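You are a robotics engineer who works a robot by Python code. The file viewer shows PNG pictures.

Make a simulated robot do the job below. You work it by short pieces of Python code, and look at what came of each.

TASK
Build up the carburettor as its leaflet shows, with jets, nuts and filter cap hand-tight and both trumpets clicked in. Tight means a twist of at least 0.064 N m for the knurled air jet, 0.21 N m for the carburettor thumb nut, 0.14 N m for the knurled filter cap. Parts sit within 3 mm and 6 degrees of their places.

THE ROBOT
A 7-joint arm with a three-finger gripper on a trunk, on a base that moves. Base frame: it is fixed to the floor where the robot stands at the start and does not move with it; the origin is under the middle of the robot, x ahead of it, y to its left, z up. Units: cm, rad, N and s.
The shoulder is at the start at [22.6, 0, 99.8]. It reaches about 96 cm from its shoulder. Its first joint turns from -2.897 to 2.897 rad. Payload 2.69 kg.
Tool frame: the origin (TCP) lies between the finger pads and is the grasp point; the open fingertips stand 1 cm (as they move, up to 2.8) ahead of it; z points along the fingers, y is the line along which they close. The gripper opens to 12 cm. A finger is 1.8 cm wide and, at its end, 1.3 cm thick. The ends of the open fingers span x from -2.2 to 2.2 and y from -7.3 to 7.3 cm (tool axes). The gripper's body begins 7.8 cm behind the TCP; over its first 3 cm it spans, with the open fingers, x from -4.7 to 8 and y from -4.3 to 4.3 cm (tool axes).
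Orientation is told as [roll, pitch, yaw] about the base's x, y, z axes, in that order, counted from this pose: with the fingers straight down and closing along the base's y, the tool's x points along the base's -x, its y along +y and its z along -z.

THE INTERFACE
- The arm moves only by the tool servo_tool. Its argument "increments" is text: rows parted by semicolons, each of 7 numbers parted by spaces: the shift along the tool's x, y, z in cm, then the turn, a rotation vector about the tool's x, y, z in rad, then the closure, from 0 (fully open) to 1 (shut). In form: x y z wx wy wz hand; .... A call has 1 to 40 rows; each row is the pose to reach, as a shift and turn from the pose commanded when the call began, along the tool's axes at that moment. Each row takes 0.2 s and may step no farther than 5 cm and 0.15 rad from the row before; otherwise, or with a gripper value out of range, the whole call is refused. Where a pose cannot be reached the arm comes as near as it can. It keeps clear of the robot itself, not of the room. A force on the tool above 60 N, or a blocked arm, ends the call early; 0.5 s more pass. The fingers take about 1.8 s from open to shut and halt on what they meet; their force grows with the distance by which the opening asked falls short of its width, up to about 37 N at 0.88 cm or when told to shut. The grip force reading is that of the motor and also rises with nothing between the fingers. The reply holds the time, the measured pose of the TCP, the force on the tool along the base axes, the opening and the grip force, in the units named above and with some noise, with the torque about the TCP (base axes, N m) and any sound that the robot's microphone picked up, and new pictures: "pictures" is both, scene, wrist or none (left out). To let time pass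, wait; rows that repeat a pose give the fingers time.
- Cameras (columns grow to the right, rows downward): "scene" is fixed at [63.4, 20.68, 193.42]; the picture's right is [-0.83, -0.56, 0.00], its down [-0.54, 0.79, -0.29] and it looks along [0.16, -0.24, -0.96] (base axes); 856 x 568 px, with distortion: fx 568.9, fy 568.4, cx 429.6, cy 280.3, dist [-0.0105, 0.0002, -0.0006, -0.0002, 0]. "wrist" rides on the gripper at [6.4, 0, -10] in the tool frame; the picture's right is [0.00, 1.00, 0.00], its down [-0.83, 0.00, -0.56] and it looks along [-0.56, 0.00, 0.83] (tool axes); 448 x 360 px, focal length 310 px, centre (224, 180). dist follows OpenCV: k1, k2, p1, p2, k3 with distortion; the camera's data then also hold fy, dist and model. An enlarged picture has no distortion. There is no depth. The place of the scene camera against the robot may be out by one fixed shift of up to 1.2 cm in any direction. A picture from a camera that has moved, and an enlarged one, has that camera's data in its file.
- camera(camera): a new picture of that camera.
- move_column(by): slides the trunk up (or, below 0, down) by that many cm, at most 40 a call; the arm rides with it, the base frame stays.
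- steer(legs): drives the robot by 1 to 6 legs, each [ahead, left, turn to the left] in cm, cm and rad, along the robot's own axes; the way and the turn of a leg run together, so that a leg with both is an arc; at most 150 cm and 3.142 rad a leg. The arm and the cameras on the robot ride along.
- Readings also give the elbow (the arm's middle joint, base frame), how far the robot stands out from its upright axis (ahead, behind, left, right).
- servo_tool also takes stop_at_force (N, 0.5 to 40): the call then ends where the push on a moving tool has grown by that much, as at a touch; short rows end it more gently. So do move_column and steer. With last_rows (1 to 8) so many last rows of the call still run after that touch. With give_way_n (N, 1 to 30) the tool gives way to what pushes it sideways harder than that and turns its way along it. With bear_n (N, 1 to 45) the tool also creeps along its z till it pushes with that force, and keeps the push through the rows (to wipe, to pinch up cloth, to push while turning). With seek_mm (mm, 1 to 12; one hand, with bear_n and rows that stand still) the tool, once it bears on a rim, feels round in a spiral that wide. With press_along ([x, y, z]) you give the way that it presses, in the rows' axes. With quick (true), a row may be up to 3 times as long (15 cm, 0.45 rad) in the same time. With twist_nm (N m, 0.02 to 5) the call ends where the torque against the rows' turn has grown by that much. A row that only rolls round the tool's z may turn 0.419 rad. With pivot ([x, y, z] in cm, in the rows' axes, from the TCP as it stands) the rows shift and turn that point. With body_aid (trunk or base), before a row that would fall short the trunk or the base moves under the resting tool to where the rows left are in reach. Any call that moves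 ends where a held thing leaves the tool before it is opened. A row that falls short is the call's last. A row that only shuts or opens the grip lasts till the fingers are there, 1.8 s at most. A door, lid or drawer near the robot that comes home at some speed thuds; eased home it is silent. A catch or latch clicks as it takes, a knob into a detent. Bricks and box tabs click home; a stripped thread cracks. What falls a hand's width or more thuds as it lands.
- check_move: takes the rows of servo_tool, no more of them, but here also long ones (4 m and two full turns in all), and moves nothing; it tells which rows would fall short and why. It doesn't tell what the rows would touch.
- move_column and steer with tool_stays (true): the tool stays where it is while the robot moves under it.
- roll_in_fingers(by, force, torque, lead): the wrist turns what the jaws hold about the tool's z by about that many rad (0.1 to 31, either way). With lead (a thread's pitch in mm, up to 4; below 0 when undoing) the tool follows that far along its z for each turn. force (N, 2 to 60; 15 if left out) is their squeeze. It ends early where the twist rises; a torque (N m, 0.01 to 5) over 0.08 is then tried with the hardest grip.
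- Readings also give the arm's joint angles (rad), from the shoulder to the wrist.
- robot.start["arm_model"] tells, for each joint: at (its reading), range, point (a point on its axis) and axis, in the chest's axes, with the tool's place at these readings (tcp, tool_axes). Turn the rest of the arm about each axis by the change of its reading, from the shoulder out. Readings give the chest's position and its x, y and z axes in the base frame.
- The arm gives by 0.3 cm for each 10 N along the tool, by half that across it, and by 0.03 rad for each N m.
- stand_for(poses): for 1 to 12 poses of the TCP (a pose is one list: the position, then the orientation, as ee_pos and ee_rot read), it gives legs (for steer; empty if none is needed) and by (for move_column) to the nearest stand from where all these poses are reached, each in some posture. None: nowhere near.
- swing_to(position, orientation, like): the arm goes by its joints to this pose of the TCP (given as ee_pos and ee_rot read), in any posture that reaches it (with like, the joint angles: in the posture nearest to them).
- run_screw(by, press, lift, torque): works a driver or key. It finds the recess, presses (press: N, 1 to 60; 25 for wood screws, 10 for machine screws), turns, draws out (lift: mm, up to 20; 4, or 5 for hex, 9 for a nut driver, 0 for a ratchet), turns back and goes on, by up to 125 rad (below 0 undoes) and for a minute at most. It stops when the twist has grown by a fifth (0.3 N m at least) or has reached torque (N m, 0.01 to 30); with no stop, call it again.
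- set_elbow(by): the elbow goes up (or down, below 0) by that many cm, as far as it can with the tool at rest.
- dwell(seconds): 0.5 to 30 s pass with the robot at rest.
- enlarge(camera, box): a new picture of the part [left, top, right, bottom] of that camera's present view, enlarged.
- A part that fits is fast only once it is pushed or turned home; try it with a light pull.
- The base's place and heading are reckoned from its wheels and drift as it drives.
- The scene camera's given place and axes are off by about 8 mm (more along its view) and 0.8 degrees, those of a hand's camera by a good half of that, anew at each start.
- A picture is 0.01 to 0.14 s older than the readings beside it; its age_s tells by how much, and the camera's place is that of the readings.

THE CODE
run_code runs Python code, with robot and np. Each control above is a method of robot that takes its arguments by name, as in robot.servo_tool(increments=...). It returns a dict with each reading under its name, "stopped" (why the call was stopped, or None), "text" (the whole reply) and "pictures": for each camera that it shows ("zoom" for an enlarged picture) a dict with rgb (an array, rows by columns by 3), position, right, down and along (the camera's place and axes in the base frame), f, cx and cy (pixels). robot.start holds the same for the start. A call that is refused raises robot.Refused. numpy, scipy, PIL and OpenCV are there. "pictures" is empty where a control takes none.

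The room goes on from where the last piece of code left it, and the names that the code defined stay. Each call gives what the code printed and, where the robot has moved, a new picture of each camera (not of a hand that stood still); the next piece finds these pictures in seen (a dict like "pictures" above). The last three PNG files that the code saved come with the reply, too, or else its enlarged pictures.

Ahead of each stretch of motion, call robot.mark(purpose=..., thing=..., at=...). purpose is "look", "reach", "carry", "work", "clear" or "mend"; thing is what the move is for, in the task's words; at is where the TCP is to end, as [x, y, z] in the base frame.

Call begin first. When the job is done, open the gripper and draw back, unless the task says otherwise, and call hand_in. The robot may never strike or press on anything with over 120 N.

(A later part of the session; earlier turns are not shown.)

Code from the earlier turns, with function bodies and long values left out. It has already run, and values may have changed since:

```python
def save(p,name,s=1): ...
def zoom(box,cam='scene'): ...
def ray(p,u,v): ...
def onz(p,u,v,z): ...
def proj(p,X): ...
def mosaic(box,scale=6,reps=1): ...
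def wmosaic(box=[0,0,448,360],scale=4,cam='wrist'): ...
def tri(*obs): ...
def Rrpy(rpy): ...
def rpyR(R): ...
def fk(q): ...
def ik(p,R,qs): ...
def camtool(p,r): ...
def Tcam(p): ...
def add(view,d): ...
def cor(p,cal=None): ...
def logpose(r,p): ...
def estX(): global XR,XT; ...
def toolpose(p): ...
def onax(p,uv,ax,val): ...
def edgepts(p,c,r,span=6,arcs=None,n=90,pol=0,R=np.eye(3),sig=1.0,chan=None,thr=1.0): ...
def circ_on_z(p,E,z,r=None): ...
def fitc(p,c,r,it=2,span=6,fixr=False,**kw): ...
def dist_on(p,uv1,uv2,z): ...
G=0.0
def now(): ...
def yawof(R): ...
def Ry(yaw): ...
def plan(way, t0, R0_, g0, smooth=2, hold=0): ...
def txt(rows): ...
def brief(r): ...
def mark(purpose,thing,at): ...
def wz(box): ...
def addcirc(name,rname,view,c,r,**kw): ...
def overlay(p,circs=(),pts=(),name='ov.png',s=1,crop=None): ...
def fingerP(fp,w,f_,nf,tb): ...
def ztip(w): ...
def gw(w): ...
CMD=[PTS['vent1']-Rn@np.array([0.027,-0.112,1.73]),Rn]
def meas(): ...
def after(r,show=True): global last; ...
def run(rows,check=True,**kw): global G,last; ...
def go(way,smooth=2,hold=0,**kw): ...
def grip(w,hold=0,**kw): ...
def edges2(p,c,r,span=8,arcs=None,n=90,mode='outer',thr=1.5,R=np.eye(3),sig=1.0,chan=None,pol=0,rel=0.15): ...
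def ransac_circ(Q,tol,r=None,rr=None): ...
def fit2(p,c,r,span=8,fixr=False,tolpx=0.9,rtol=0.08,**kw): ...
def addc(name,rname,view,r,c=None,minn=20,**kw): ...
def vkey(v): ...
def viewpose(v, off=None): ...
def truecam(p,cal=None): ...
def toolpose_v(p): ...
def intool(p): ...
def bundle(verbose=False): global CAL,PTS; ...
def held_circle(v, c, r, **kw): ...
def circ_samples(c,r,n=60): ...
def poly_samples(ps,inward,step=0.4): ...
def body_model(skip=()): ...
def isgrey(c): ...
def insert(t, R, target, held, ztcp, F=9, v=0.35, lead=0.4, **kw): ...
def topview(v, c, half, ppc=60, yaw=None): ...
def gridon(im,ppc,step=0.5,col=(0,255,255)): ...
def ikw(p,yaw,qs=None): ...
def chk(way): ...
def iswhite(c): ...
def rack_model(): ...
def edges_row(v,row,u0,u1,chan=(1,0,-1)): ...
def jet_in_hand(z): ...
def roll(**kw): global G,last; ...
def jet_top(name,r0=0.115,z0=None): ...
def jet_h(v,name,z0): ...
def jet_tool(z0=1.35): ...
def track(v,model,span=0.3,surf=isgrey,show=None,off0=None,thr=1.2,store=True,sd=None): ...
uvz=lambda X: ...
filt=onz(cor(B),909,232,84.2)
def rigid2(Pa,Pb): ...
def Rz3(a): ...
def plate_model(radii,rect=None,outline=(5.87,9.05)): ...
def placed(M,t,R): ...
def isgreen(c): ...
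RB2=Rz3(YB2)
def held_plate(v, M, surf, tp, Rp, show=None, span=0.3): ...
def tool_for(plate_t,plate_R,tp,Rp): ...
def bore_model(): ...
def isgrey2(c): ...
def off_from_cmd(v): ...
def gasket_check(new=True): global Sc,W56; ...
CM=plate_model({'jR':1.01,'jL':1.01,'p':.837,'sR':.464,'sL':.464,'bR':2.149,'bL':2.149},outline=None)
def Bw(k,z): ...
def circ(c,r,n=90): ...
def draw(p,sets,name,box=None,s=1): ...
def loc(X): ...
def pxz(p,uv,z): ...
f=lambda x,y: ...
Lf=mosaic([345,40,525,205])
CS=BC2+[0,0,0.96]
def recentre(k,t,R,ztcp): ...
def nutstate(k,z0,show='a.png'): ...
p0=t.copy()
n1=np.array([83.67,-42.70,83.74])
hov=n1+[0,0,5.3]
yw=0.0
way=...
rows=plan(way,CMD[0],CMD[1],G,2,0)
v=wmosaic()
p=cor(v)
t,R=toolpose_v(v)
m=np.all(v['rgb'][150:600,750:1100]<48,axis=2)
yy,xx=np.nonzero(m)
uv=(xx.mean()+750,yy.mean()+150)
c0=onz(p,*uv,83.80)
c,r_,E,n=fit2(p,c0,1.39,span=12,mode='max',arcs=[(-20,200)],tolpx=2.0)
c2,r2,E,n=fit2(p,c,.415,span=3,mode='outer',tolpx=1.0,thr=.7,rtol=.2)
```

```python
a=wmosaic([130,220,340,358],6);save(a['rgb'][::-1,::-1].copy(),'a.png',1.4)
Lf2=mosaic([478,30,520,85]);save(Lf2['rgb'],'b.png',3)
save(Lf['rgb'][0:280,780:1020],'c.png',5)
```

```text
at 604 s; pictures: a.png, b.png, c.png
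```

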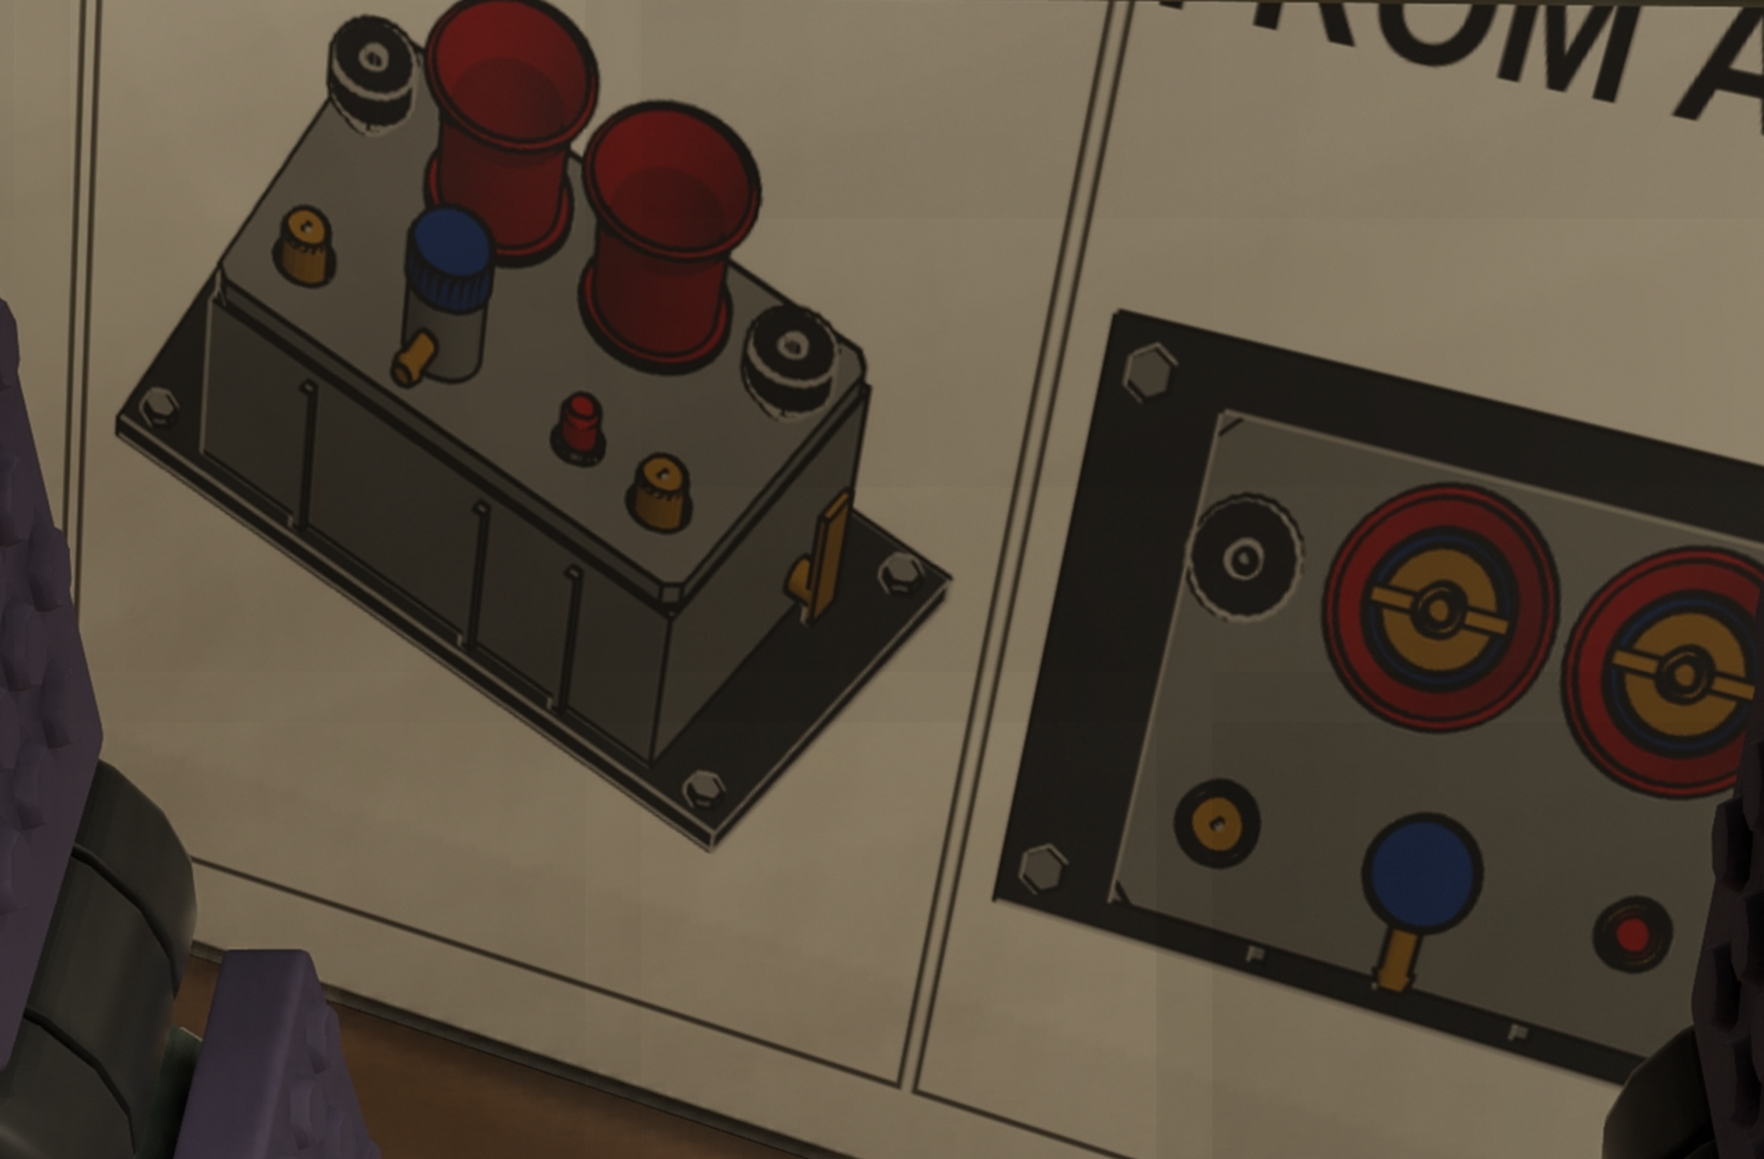

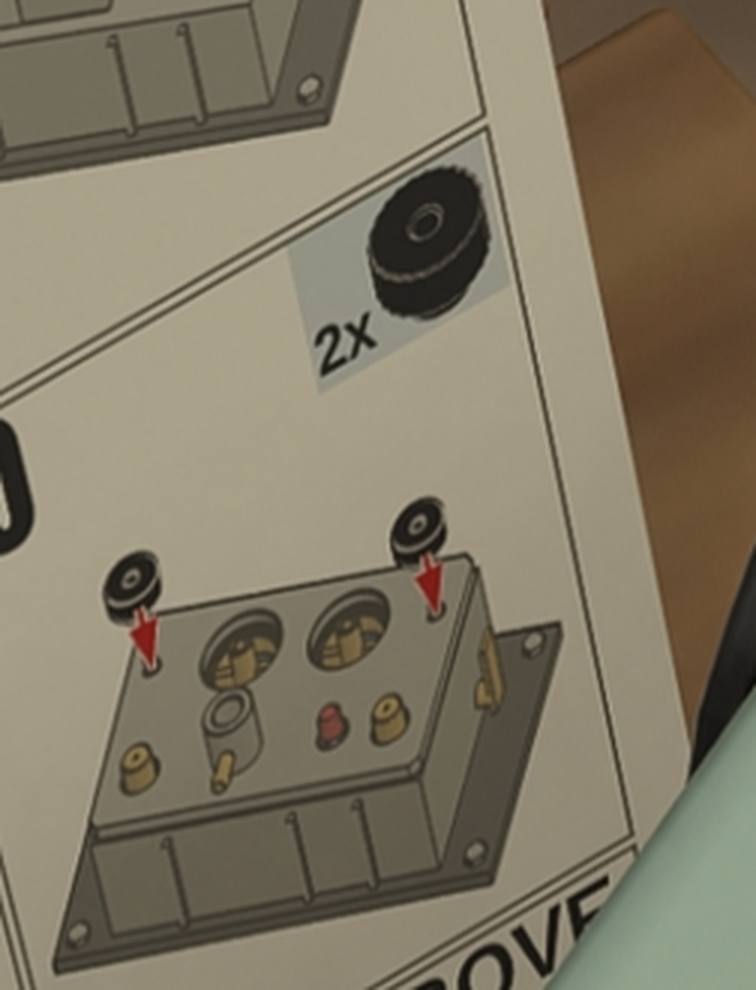

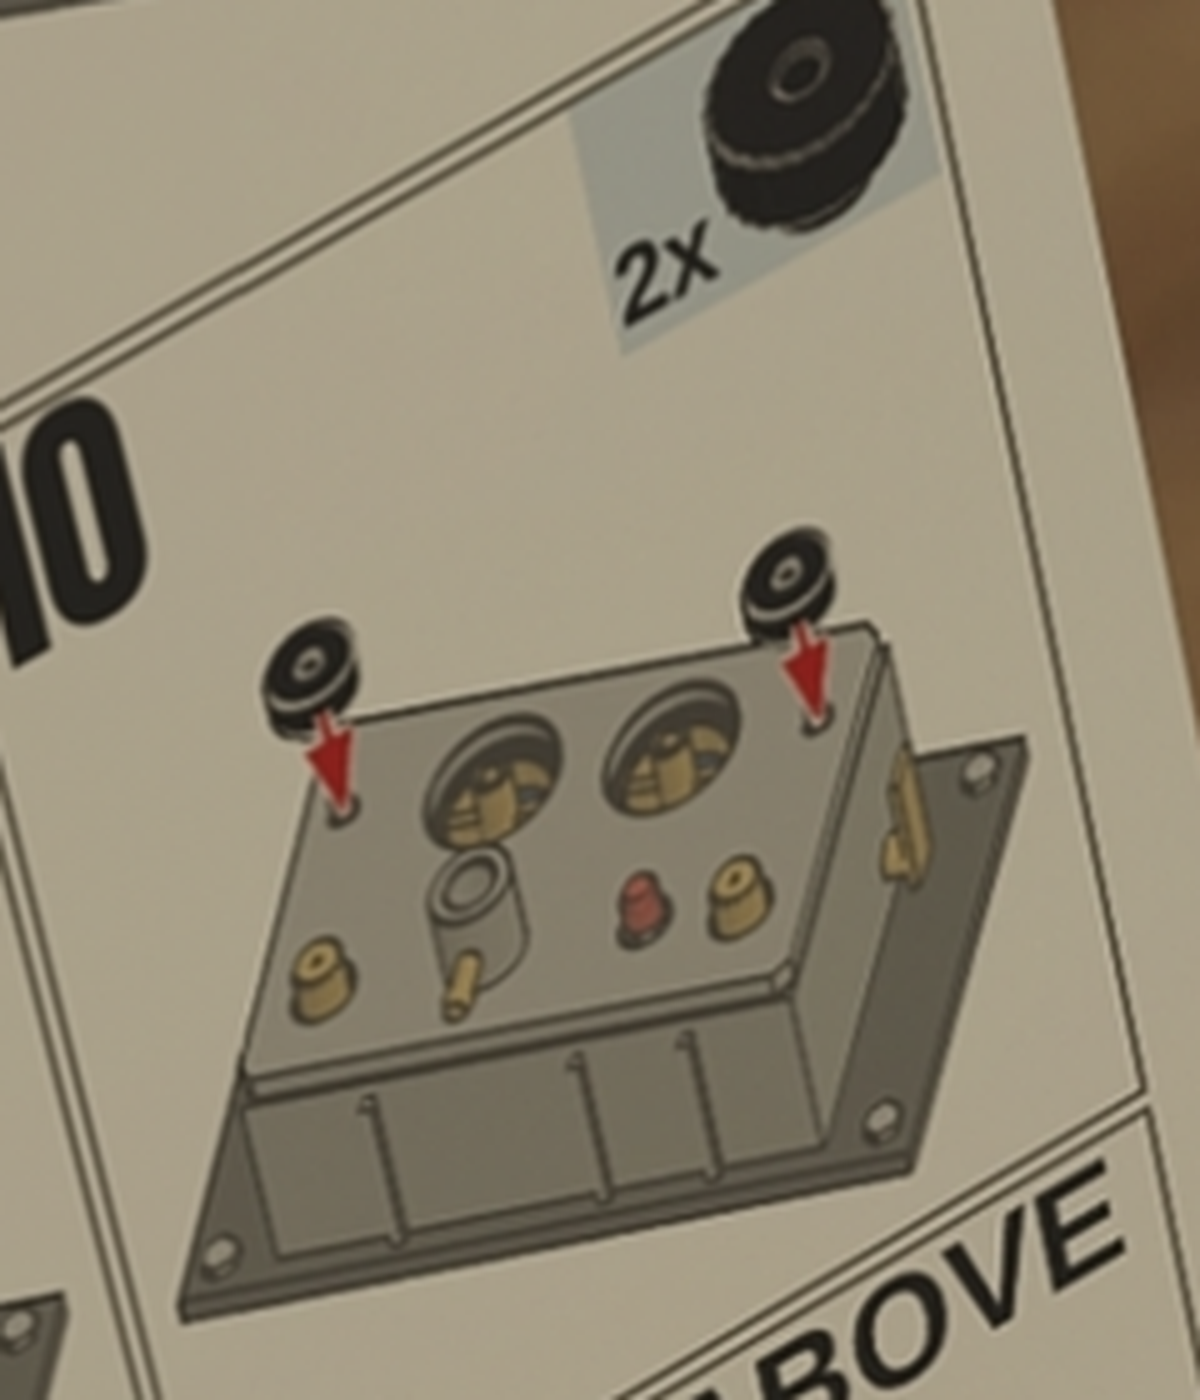

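```python
dx,dy,dz=0.03,0.125,5.22-1.72
mark('reach','thumb nut',CMD[0]+CMD[1]@[dx,dy,dz])
g=gw(4.4)
r=run([[dx*.6,dy*.6,1.0,0,0,0,g],[dx,dy,2.1,0,0,0,g],[dx,dy,3.0,0,0,0,gw(4.1)],[dx,dy,dz,0,0,0,gw(3.8)],[dx,dy,dz,0,0,0,gw(3.2)],[dx,dy,dz,0,0,0,gw(2.25)],[dx,dy,dz,0,0,0,gw(2.25)]])
v=wmosaic([150,70,320,220]);W73=v;save(v['rgb'],'a.png',1.2)
hc=held_circle(v,np.array([0,.06,1.72]),0.415,span=8,mode='outer',thr=.7,rtol=.15);print(hc)
```

```text
cmd [ 83.64  -42.575  85.54 ] [ 0.  0. -0.] meas-cmd [ 0.047 -0.123  0.056] [ 0.002 -0.003  0.002]
   F [0.9, -0.4, 0.8] M [0.01, 0.05, 0.04] w 2.68 ff 15.7 t 606.3 stopped None
   q [0.248, 1.765, 1.686, 0.969, 1.351, 1.588, 1.55] elbow [81.08, -6.38, 107.67] trunk [-58.9, 2.4]
    ['mean force: [-0.07, -0.2, 0.1]', "joints allow a turn about the tool's z of: [1.396, -4.712]"]
(array([0.02 , 0.074, 1.781]), array([0.023, 0.073, 1.774, 0.003, 0.01 ]), 79, 83)
at 606 s; pictures: scene, wrist, a.png
```

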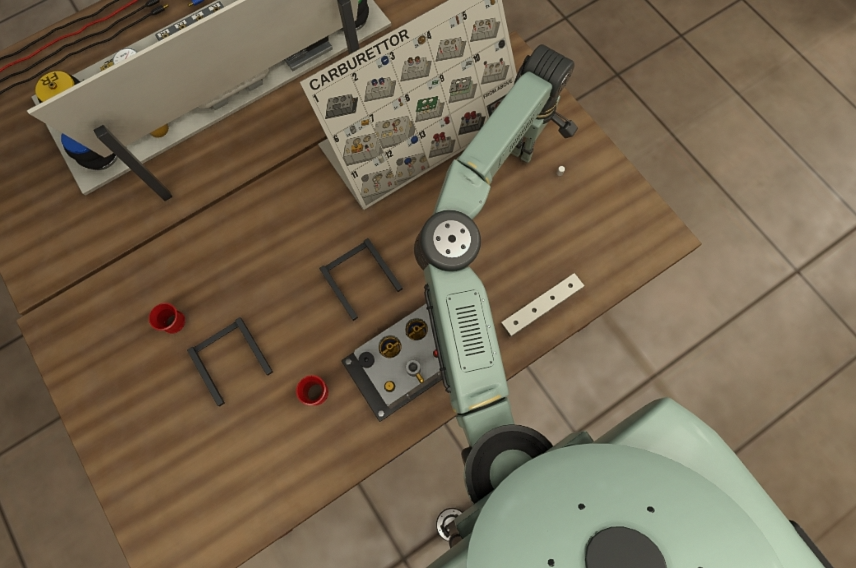

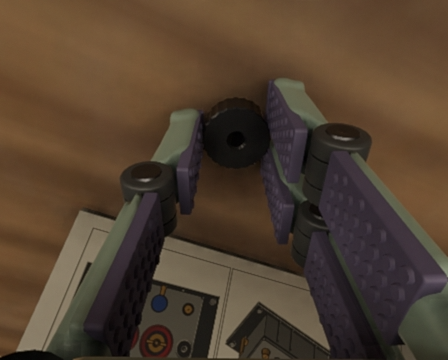

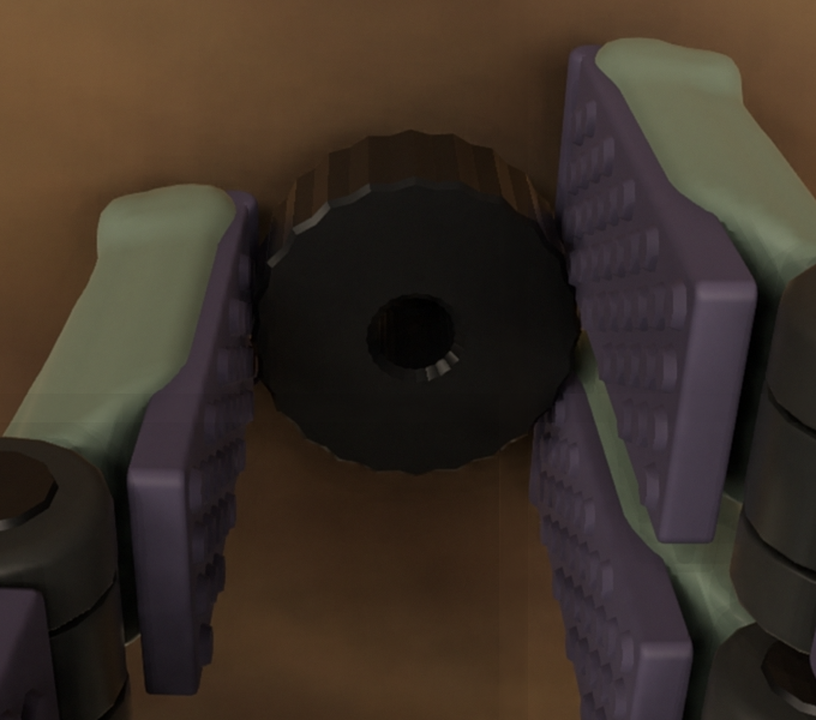

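```python
HN=np.array([0.01,0.07,3.78])
p0=CMD[0].copy()
yw=0.1
hov=PTS['studR']-Ry(yw)@HN+[0,0,3.95]
mark('carry','thumb nut',hov-[0,0,4.35])
way=[(p0+[0,0,3.0],0.0,None,1.5),(p0+(hov-p0)*[.3,.3,.8],0.03,None,4),(p0+(hov-p0)*[.8,.8,1.03],yw,None,4),(hov,yw,None,2)]
r=go(way,smooth=2,hold=1)
v=wmosaic();W74=v
t,R=track(v,placed(CM,CS,RB2),surf=isgrey2,off0=off_from_cmd(v),span=0.3,show='a.png')
print(t,t-CMD[0],R.T@(PTS['studR']-t),proj(cor(v),PTS['studR']))
print(held_circle(v,np.array([0,.07,1.78]),0.415,span=5,mode='outer',thr=.7,rtol=.15))
```

```text
cmd [78.173 -0.212 98.369] [0.  0.  0.1] meas-cmd [-0.055 -0.137  0.034] [ 0.    -0.002  0.003]
   F [0.3, -0.2, -0.6] M [0.01, 0.02, 0.01] w 2.68 ff 15.4 t 610.6 stopped None
   q [-0.998, 1.854, 1.014, 2.295, 0.983, 1.768, 1.216] elbow [83.8, 34.4, 112.84] trunk [-58.9, 2.4]
    ["joints allow a turn about the tool's z of: [1.92, -1.222]"]
track: 81/104 inl, rms 0.47 off [-0.012 -0.002 -0.079 -0.083  0.084 -0.225]
[78.114 -0.342 98.326] [-0.059 -0.13  -0.043] [-0.044  0.191  7.687] [941.867 376.981]
(array([0.026, 0.072, 1.772]), array([0.027, 0.072, 1.769, 0.001, 0.006]), 87, 88)
at 611 s; pictures: scene, wrist, a.png
```

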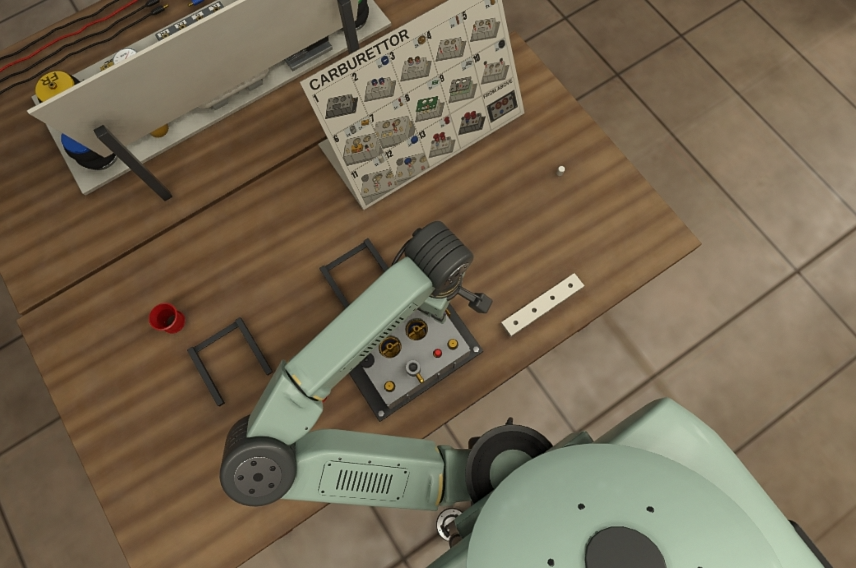

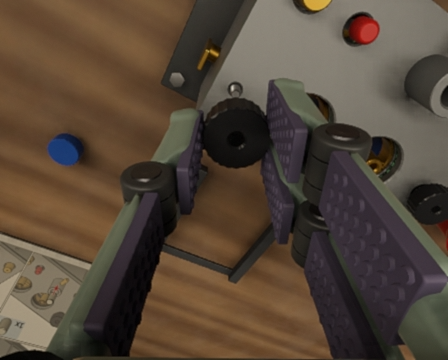

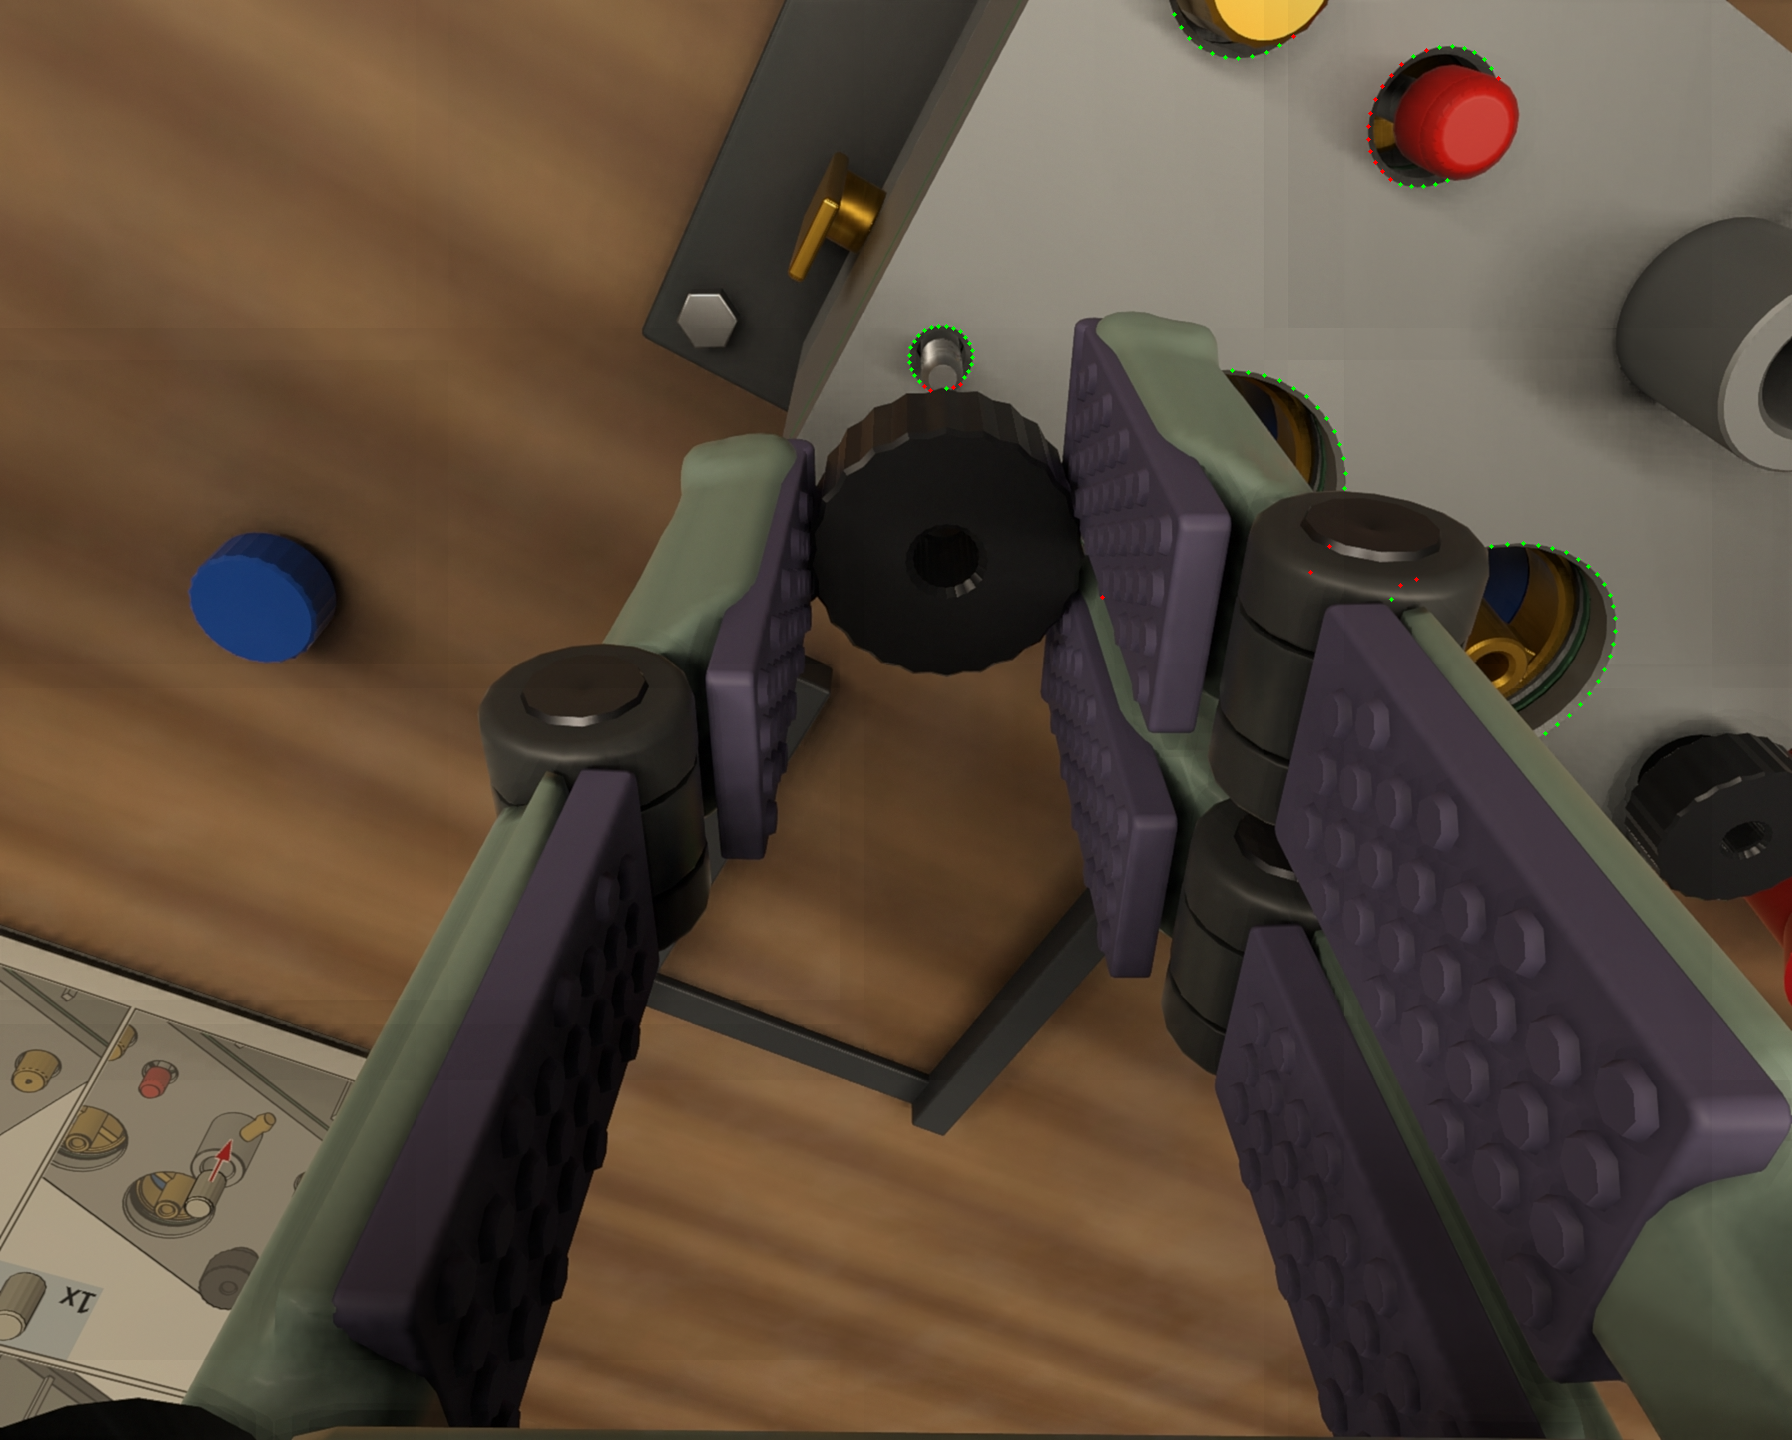

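```python
tgt=PTS['studR'];HN=np.array([0.01,0.072,3.78])
CMD[0]=t.copy()
xy=tgt[:2]-(R@HN)[:2]
mark('carry','thumb nut',np.r_[xy,93.95])
r=go([(np.r_[xy,t[2]-1.5],None,None,0.5),(np.r_[xy,94.8],None,None,0.5),(np.r_[xy,93.45],None,None,0.15)],smooth=1,stop_at_force=7)
v=wmosaic();W75=v
CMD[1]=Ry(yw)
t,R=track(v,placed(CM,CS,RB2),surf=isgrey2,off0=np.r_[np.r_[xy,r['ee_pos'][2]-0.05]-toolpose(v)[0],0,0,0],span=0.25)
save(v['rgb'],'a.png',0.6)
hc=held_circle(v,np.array([0,.07,1.78]),0.415,span=5,mode='outer',thr=.7,rtol=.15);print(hc)
print(t,'nut bottom rel stud top',t+R@HN-tgt)
```

```text
cmd [78.178 -0.164 94.074] [-0.001 -0.001  0.105] meas-cmd [0. 0. 0.] [0. 0. 0.]
   F [-1.0, 0.7, -0.5] M [-0.04, -0.01, 0.02] w 2.68 ff 15.3 t 615.0 stopped stopped in row 19: the force on the tool changed by as much as was asked; the commanded pose now lies on the row's line, as far along as the tool got
   q [-1.014, 1.803, 1.115, 2.372, 1.08, 1.702, 1.208] elbow [84.38, 34.89, 110.99] trunk [-59.0, 2.3]
    ["joints allow a turn about the tool's z of: [1.92, -1.571]", "stopped in row 19: the force on the tool changed by as much as was asked; the commanded pose now lies on the row's line, as far along as the tool got"]
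track: 39/69 inl, rms 0.55 off [ 0.06  -0.037 -0.259 -0.125  0.087 -0.51 ]
(array([0.018, 0.07 , 1.76 ]), array([ 0.01 ,  0.071,  1.775, -0.005,  0.006]), 86, 87)
[78.205 -0.169 93.868] nut bottom rel stud top [ 0.036  0.043 -0.551]
at 615 s; pictures: scene, wrist, a.png
```

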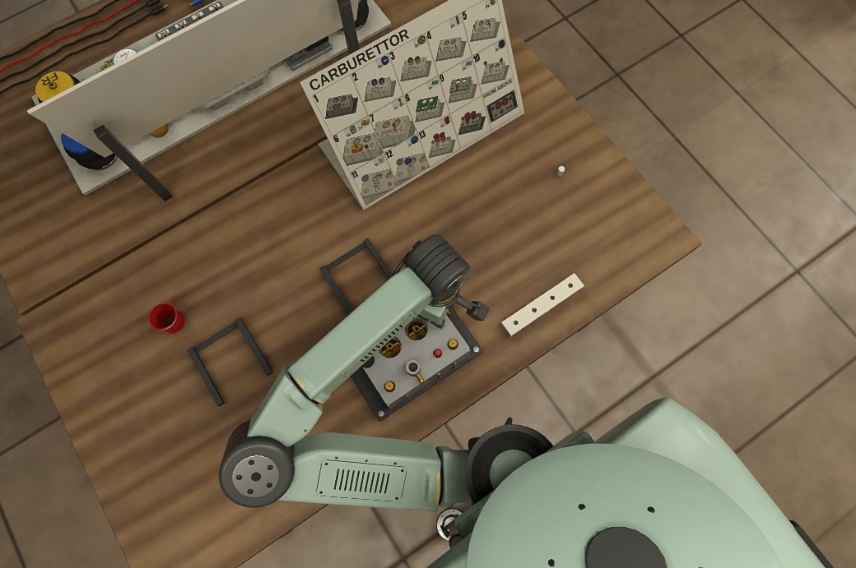

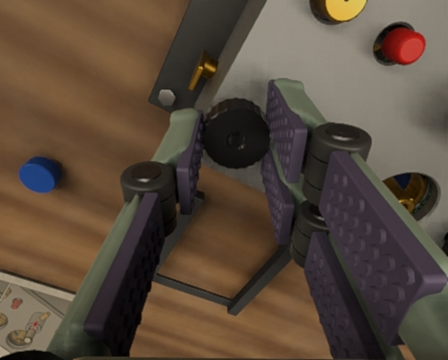

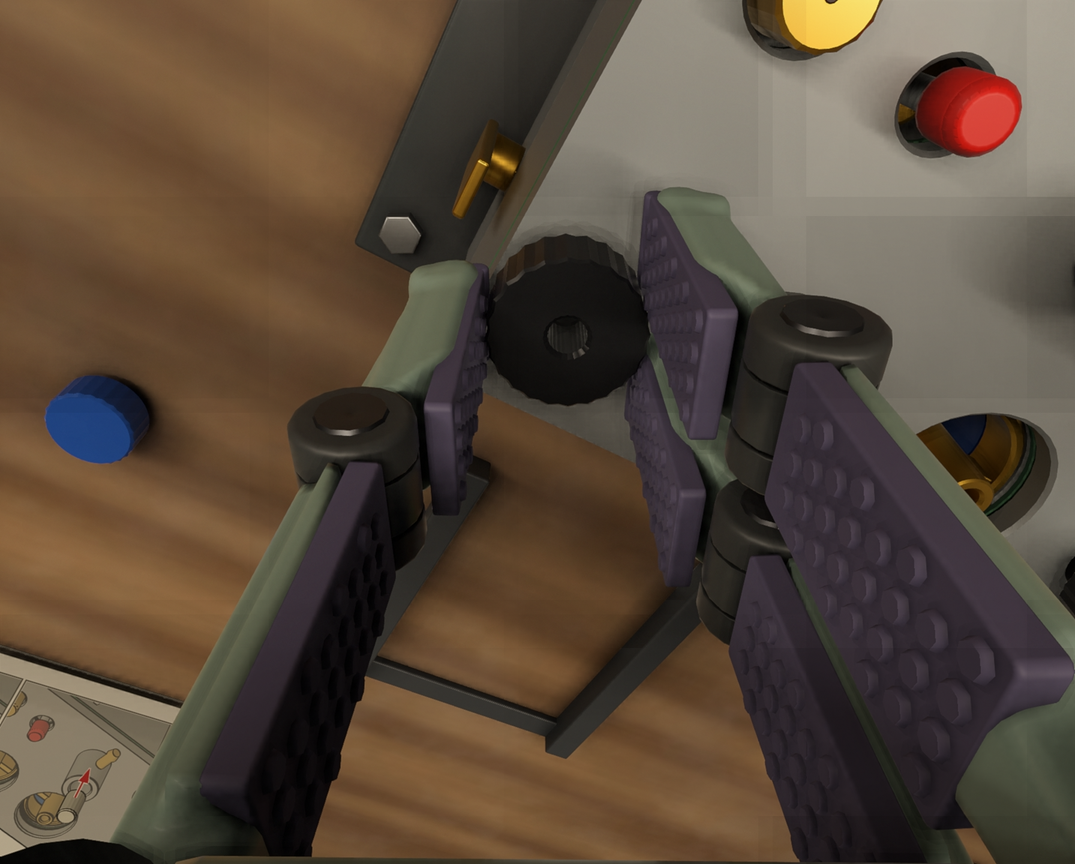

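```python
mark('work','thumb nut',t-[0,0,0.4])
r=roll(by=31,force=15,torque=0.29,lead=1.0)
W76,t,R,zn=nutstate('sR',3.2)
```

```text
cmd [78.034 -0.148 93.643] [ 0.     0.    -1.484] meas-cmd [0. 0. 0.] [-0.001 -0.001  0.   ]
   F [0.2, 0.6, 0.6] M [-0.01, -0.04, 0.0] w 4.01 ff 0.1 t 677.6 stopped None
   q [-0.848, 1.508, 0.991, 2.374, 1.173, 2.009, 2.644] elbow [87.73, 30.56, 100.7] trunk [-58.9, 2.4]
    ['mean force: [-0.2, -0.04, 0.08]', 'fingers rolled: 13.09', 'strokes: 9']
track: 38/57 inl, rms 0.49 off [ 0.138  0.059 -0.122  0.02   0.047  0.237]
nut top [-0.001 -0.001  3.142] 0.41220276542147727 86 89 tool [-0.02   0.052  4.745] [-0.001 -0.001 -1.485]
at 678 s; pictures: scene, wrist, a.png
```

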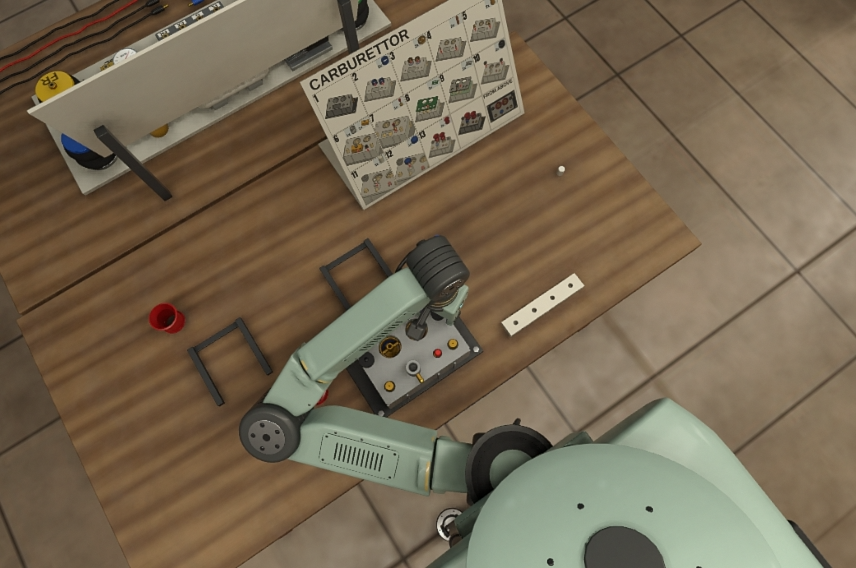

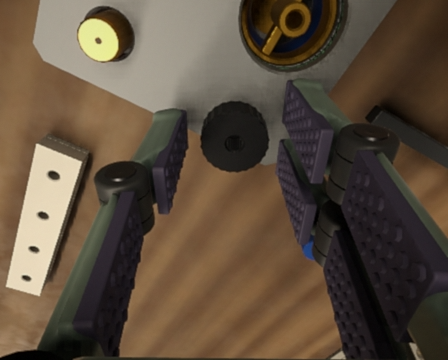

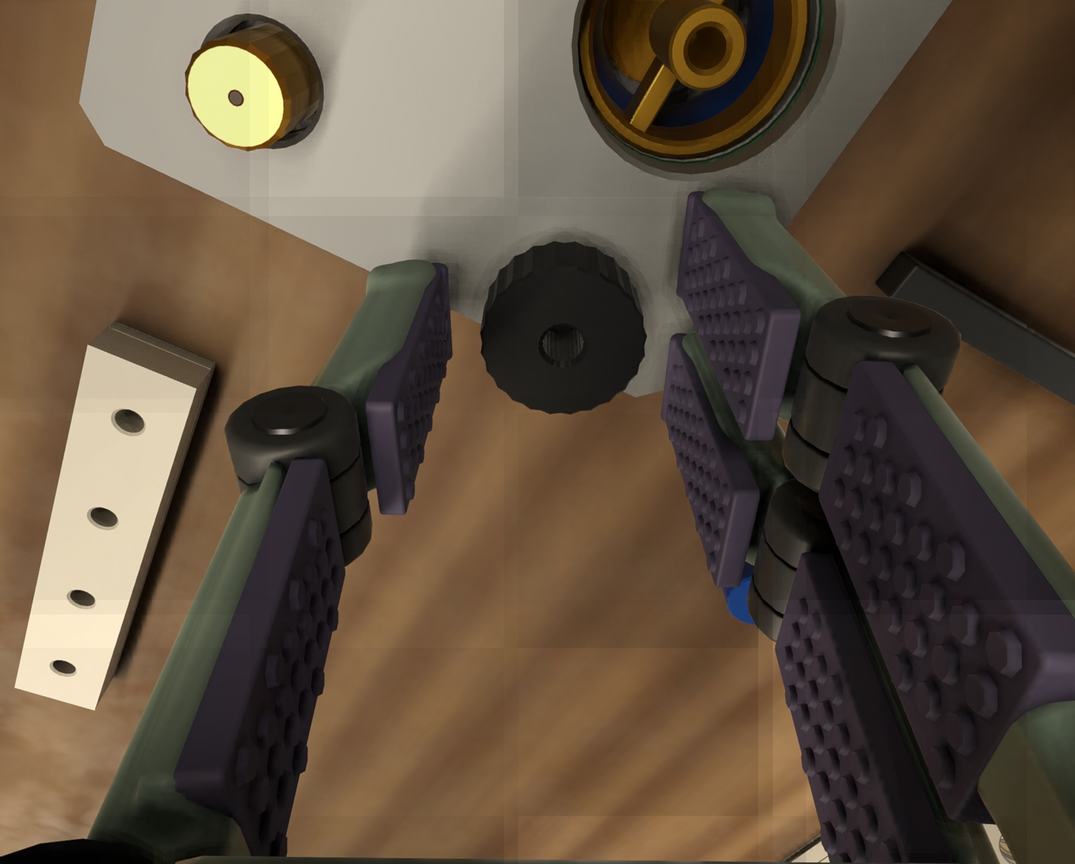

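```python
r=roll(by=31,force=15,torque=0.29,lead=1.0)
W77,t,R,zn=nutstate('sR',2.97)
```

```text
cmd [78.125 -0.202 93.188] [0.    0.    0.549] meas-cmd [0. 0. 0.] [ 0.008 -0.001  0.   ]
   F [0.3, 1.0, 0.2] M [-0.01, 0.05, 0.0] w 3.95 ff 0.0 t 741.0 stopped the twist at the wrist rose to the torque asked for
   q [-1.012, 1.805, 1.134, 2.375, 1.087, 1.693, 0.763] elbow [84.34, 34.56, 110.85] trunk [-58.8, 2.6]
    ['mean force: [0.32, 0.21, 0.02]', 'fingers rolled: 12.566', 'strokes: 7', 'stopped: the twist at the wrist rose to the torque asked for']
track: 75/98 inl, rms 0.46 off [ 0.009 -0.154 -0.145 -0.187  0.195 -0.338]
nut top [-0.013  0.008  2.969] 0.4137705519769693 77 83 tool [ 0.065 -0.047  4.27 ] [ 0.009 -0.001  0.548]
at 741 s; pictures: scene, wrist, a.png
```

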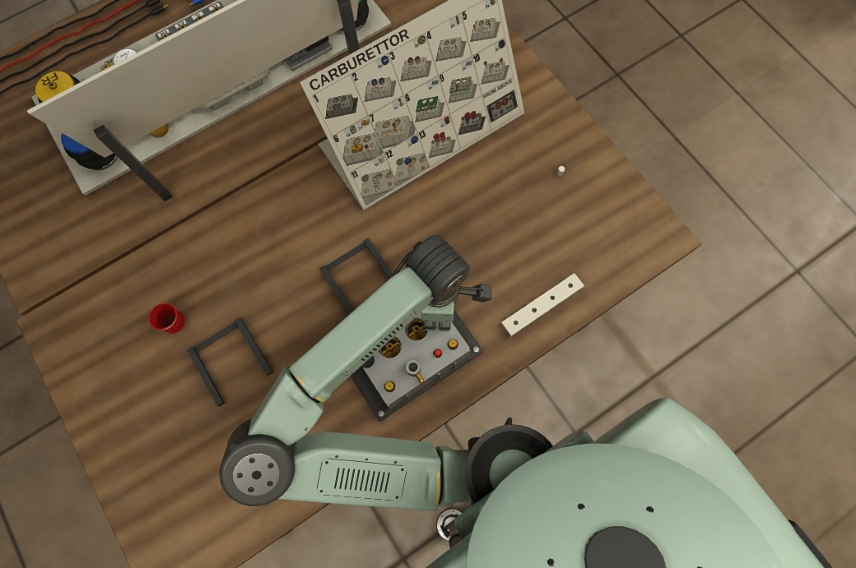

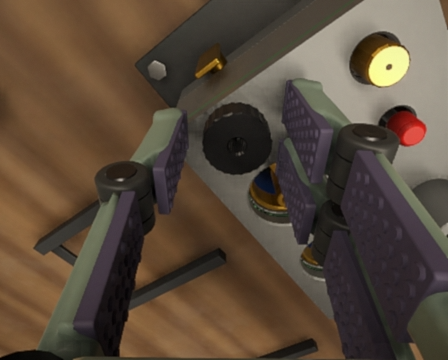

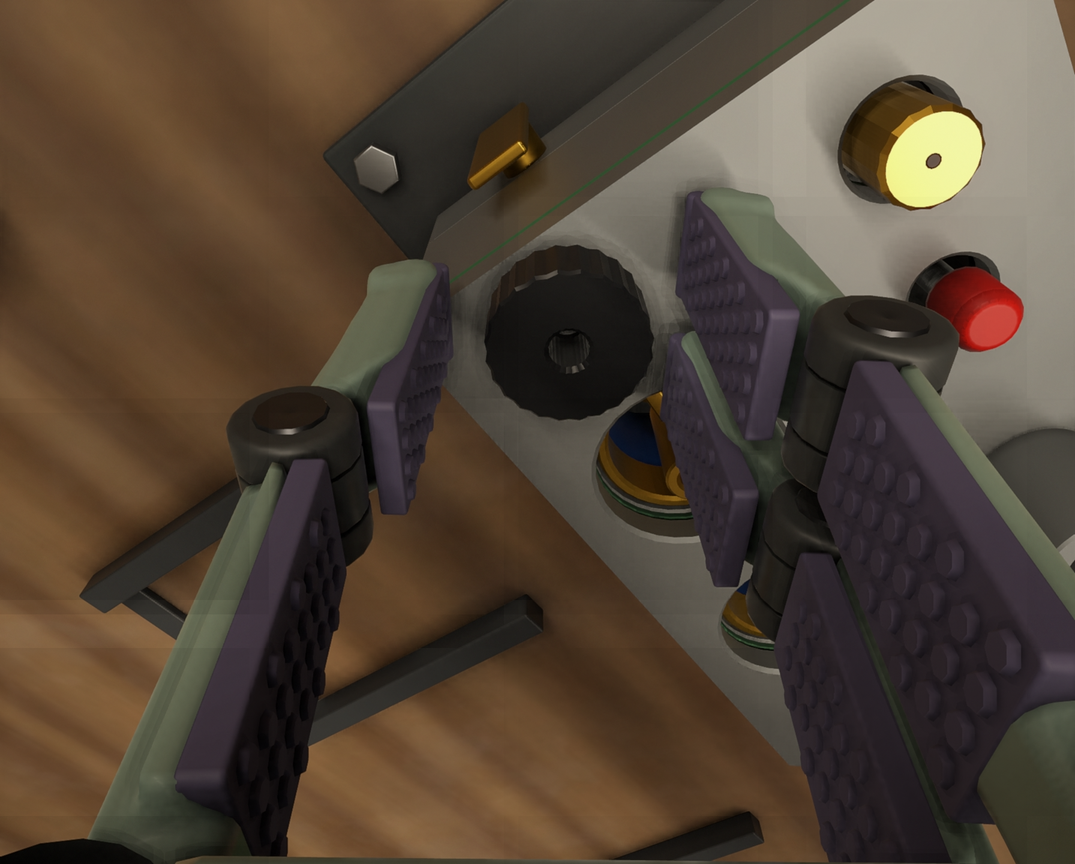

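```python
z1=mosaic([540,150,590,195]);z1['id']='scene';q=cor(z1)
save(z1['rgb'],'a.png',4)
print(proj(q,filt))
best=[]
c,r_,E,n=fit2(q,filt,0.68,span=8,mode='max',arcs=[(170,380)],rtol=.15);print('top',c,r_,len(E),n)
cb,rb,E,n=fit2(q,np.r_[c[:2],81.8],r_,span=8,mode='max',arcs=[(45,170)],rtol=.03,fixr=True);print('bottom',cb,rb,len(E),n)
o=q['position'];d=c-o;s=((cb-o)[:2]@d[:2])/(d[:2]@d[:2]);print(o+s*d,r_*s)
save(Lf['rgb'][660:990,80:520],'b.png',3.5)
```

```text
[129. 112.]
top [ 74.679 -42.243  84.2  ] 0.6710303373749444 54 54
bottom [ 74.74 -42.53  81.8 ] 0.6710303373749444 29 29
[ 74.728 -42.532  83.703] 0.6741088640894395
at 741 s; pictures: a.png, b.png
```

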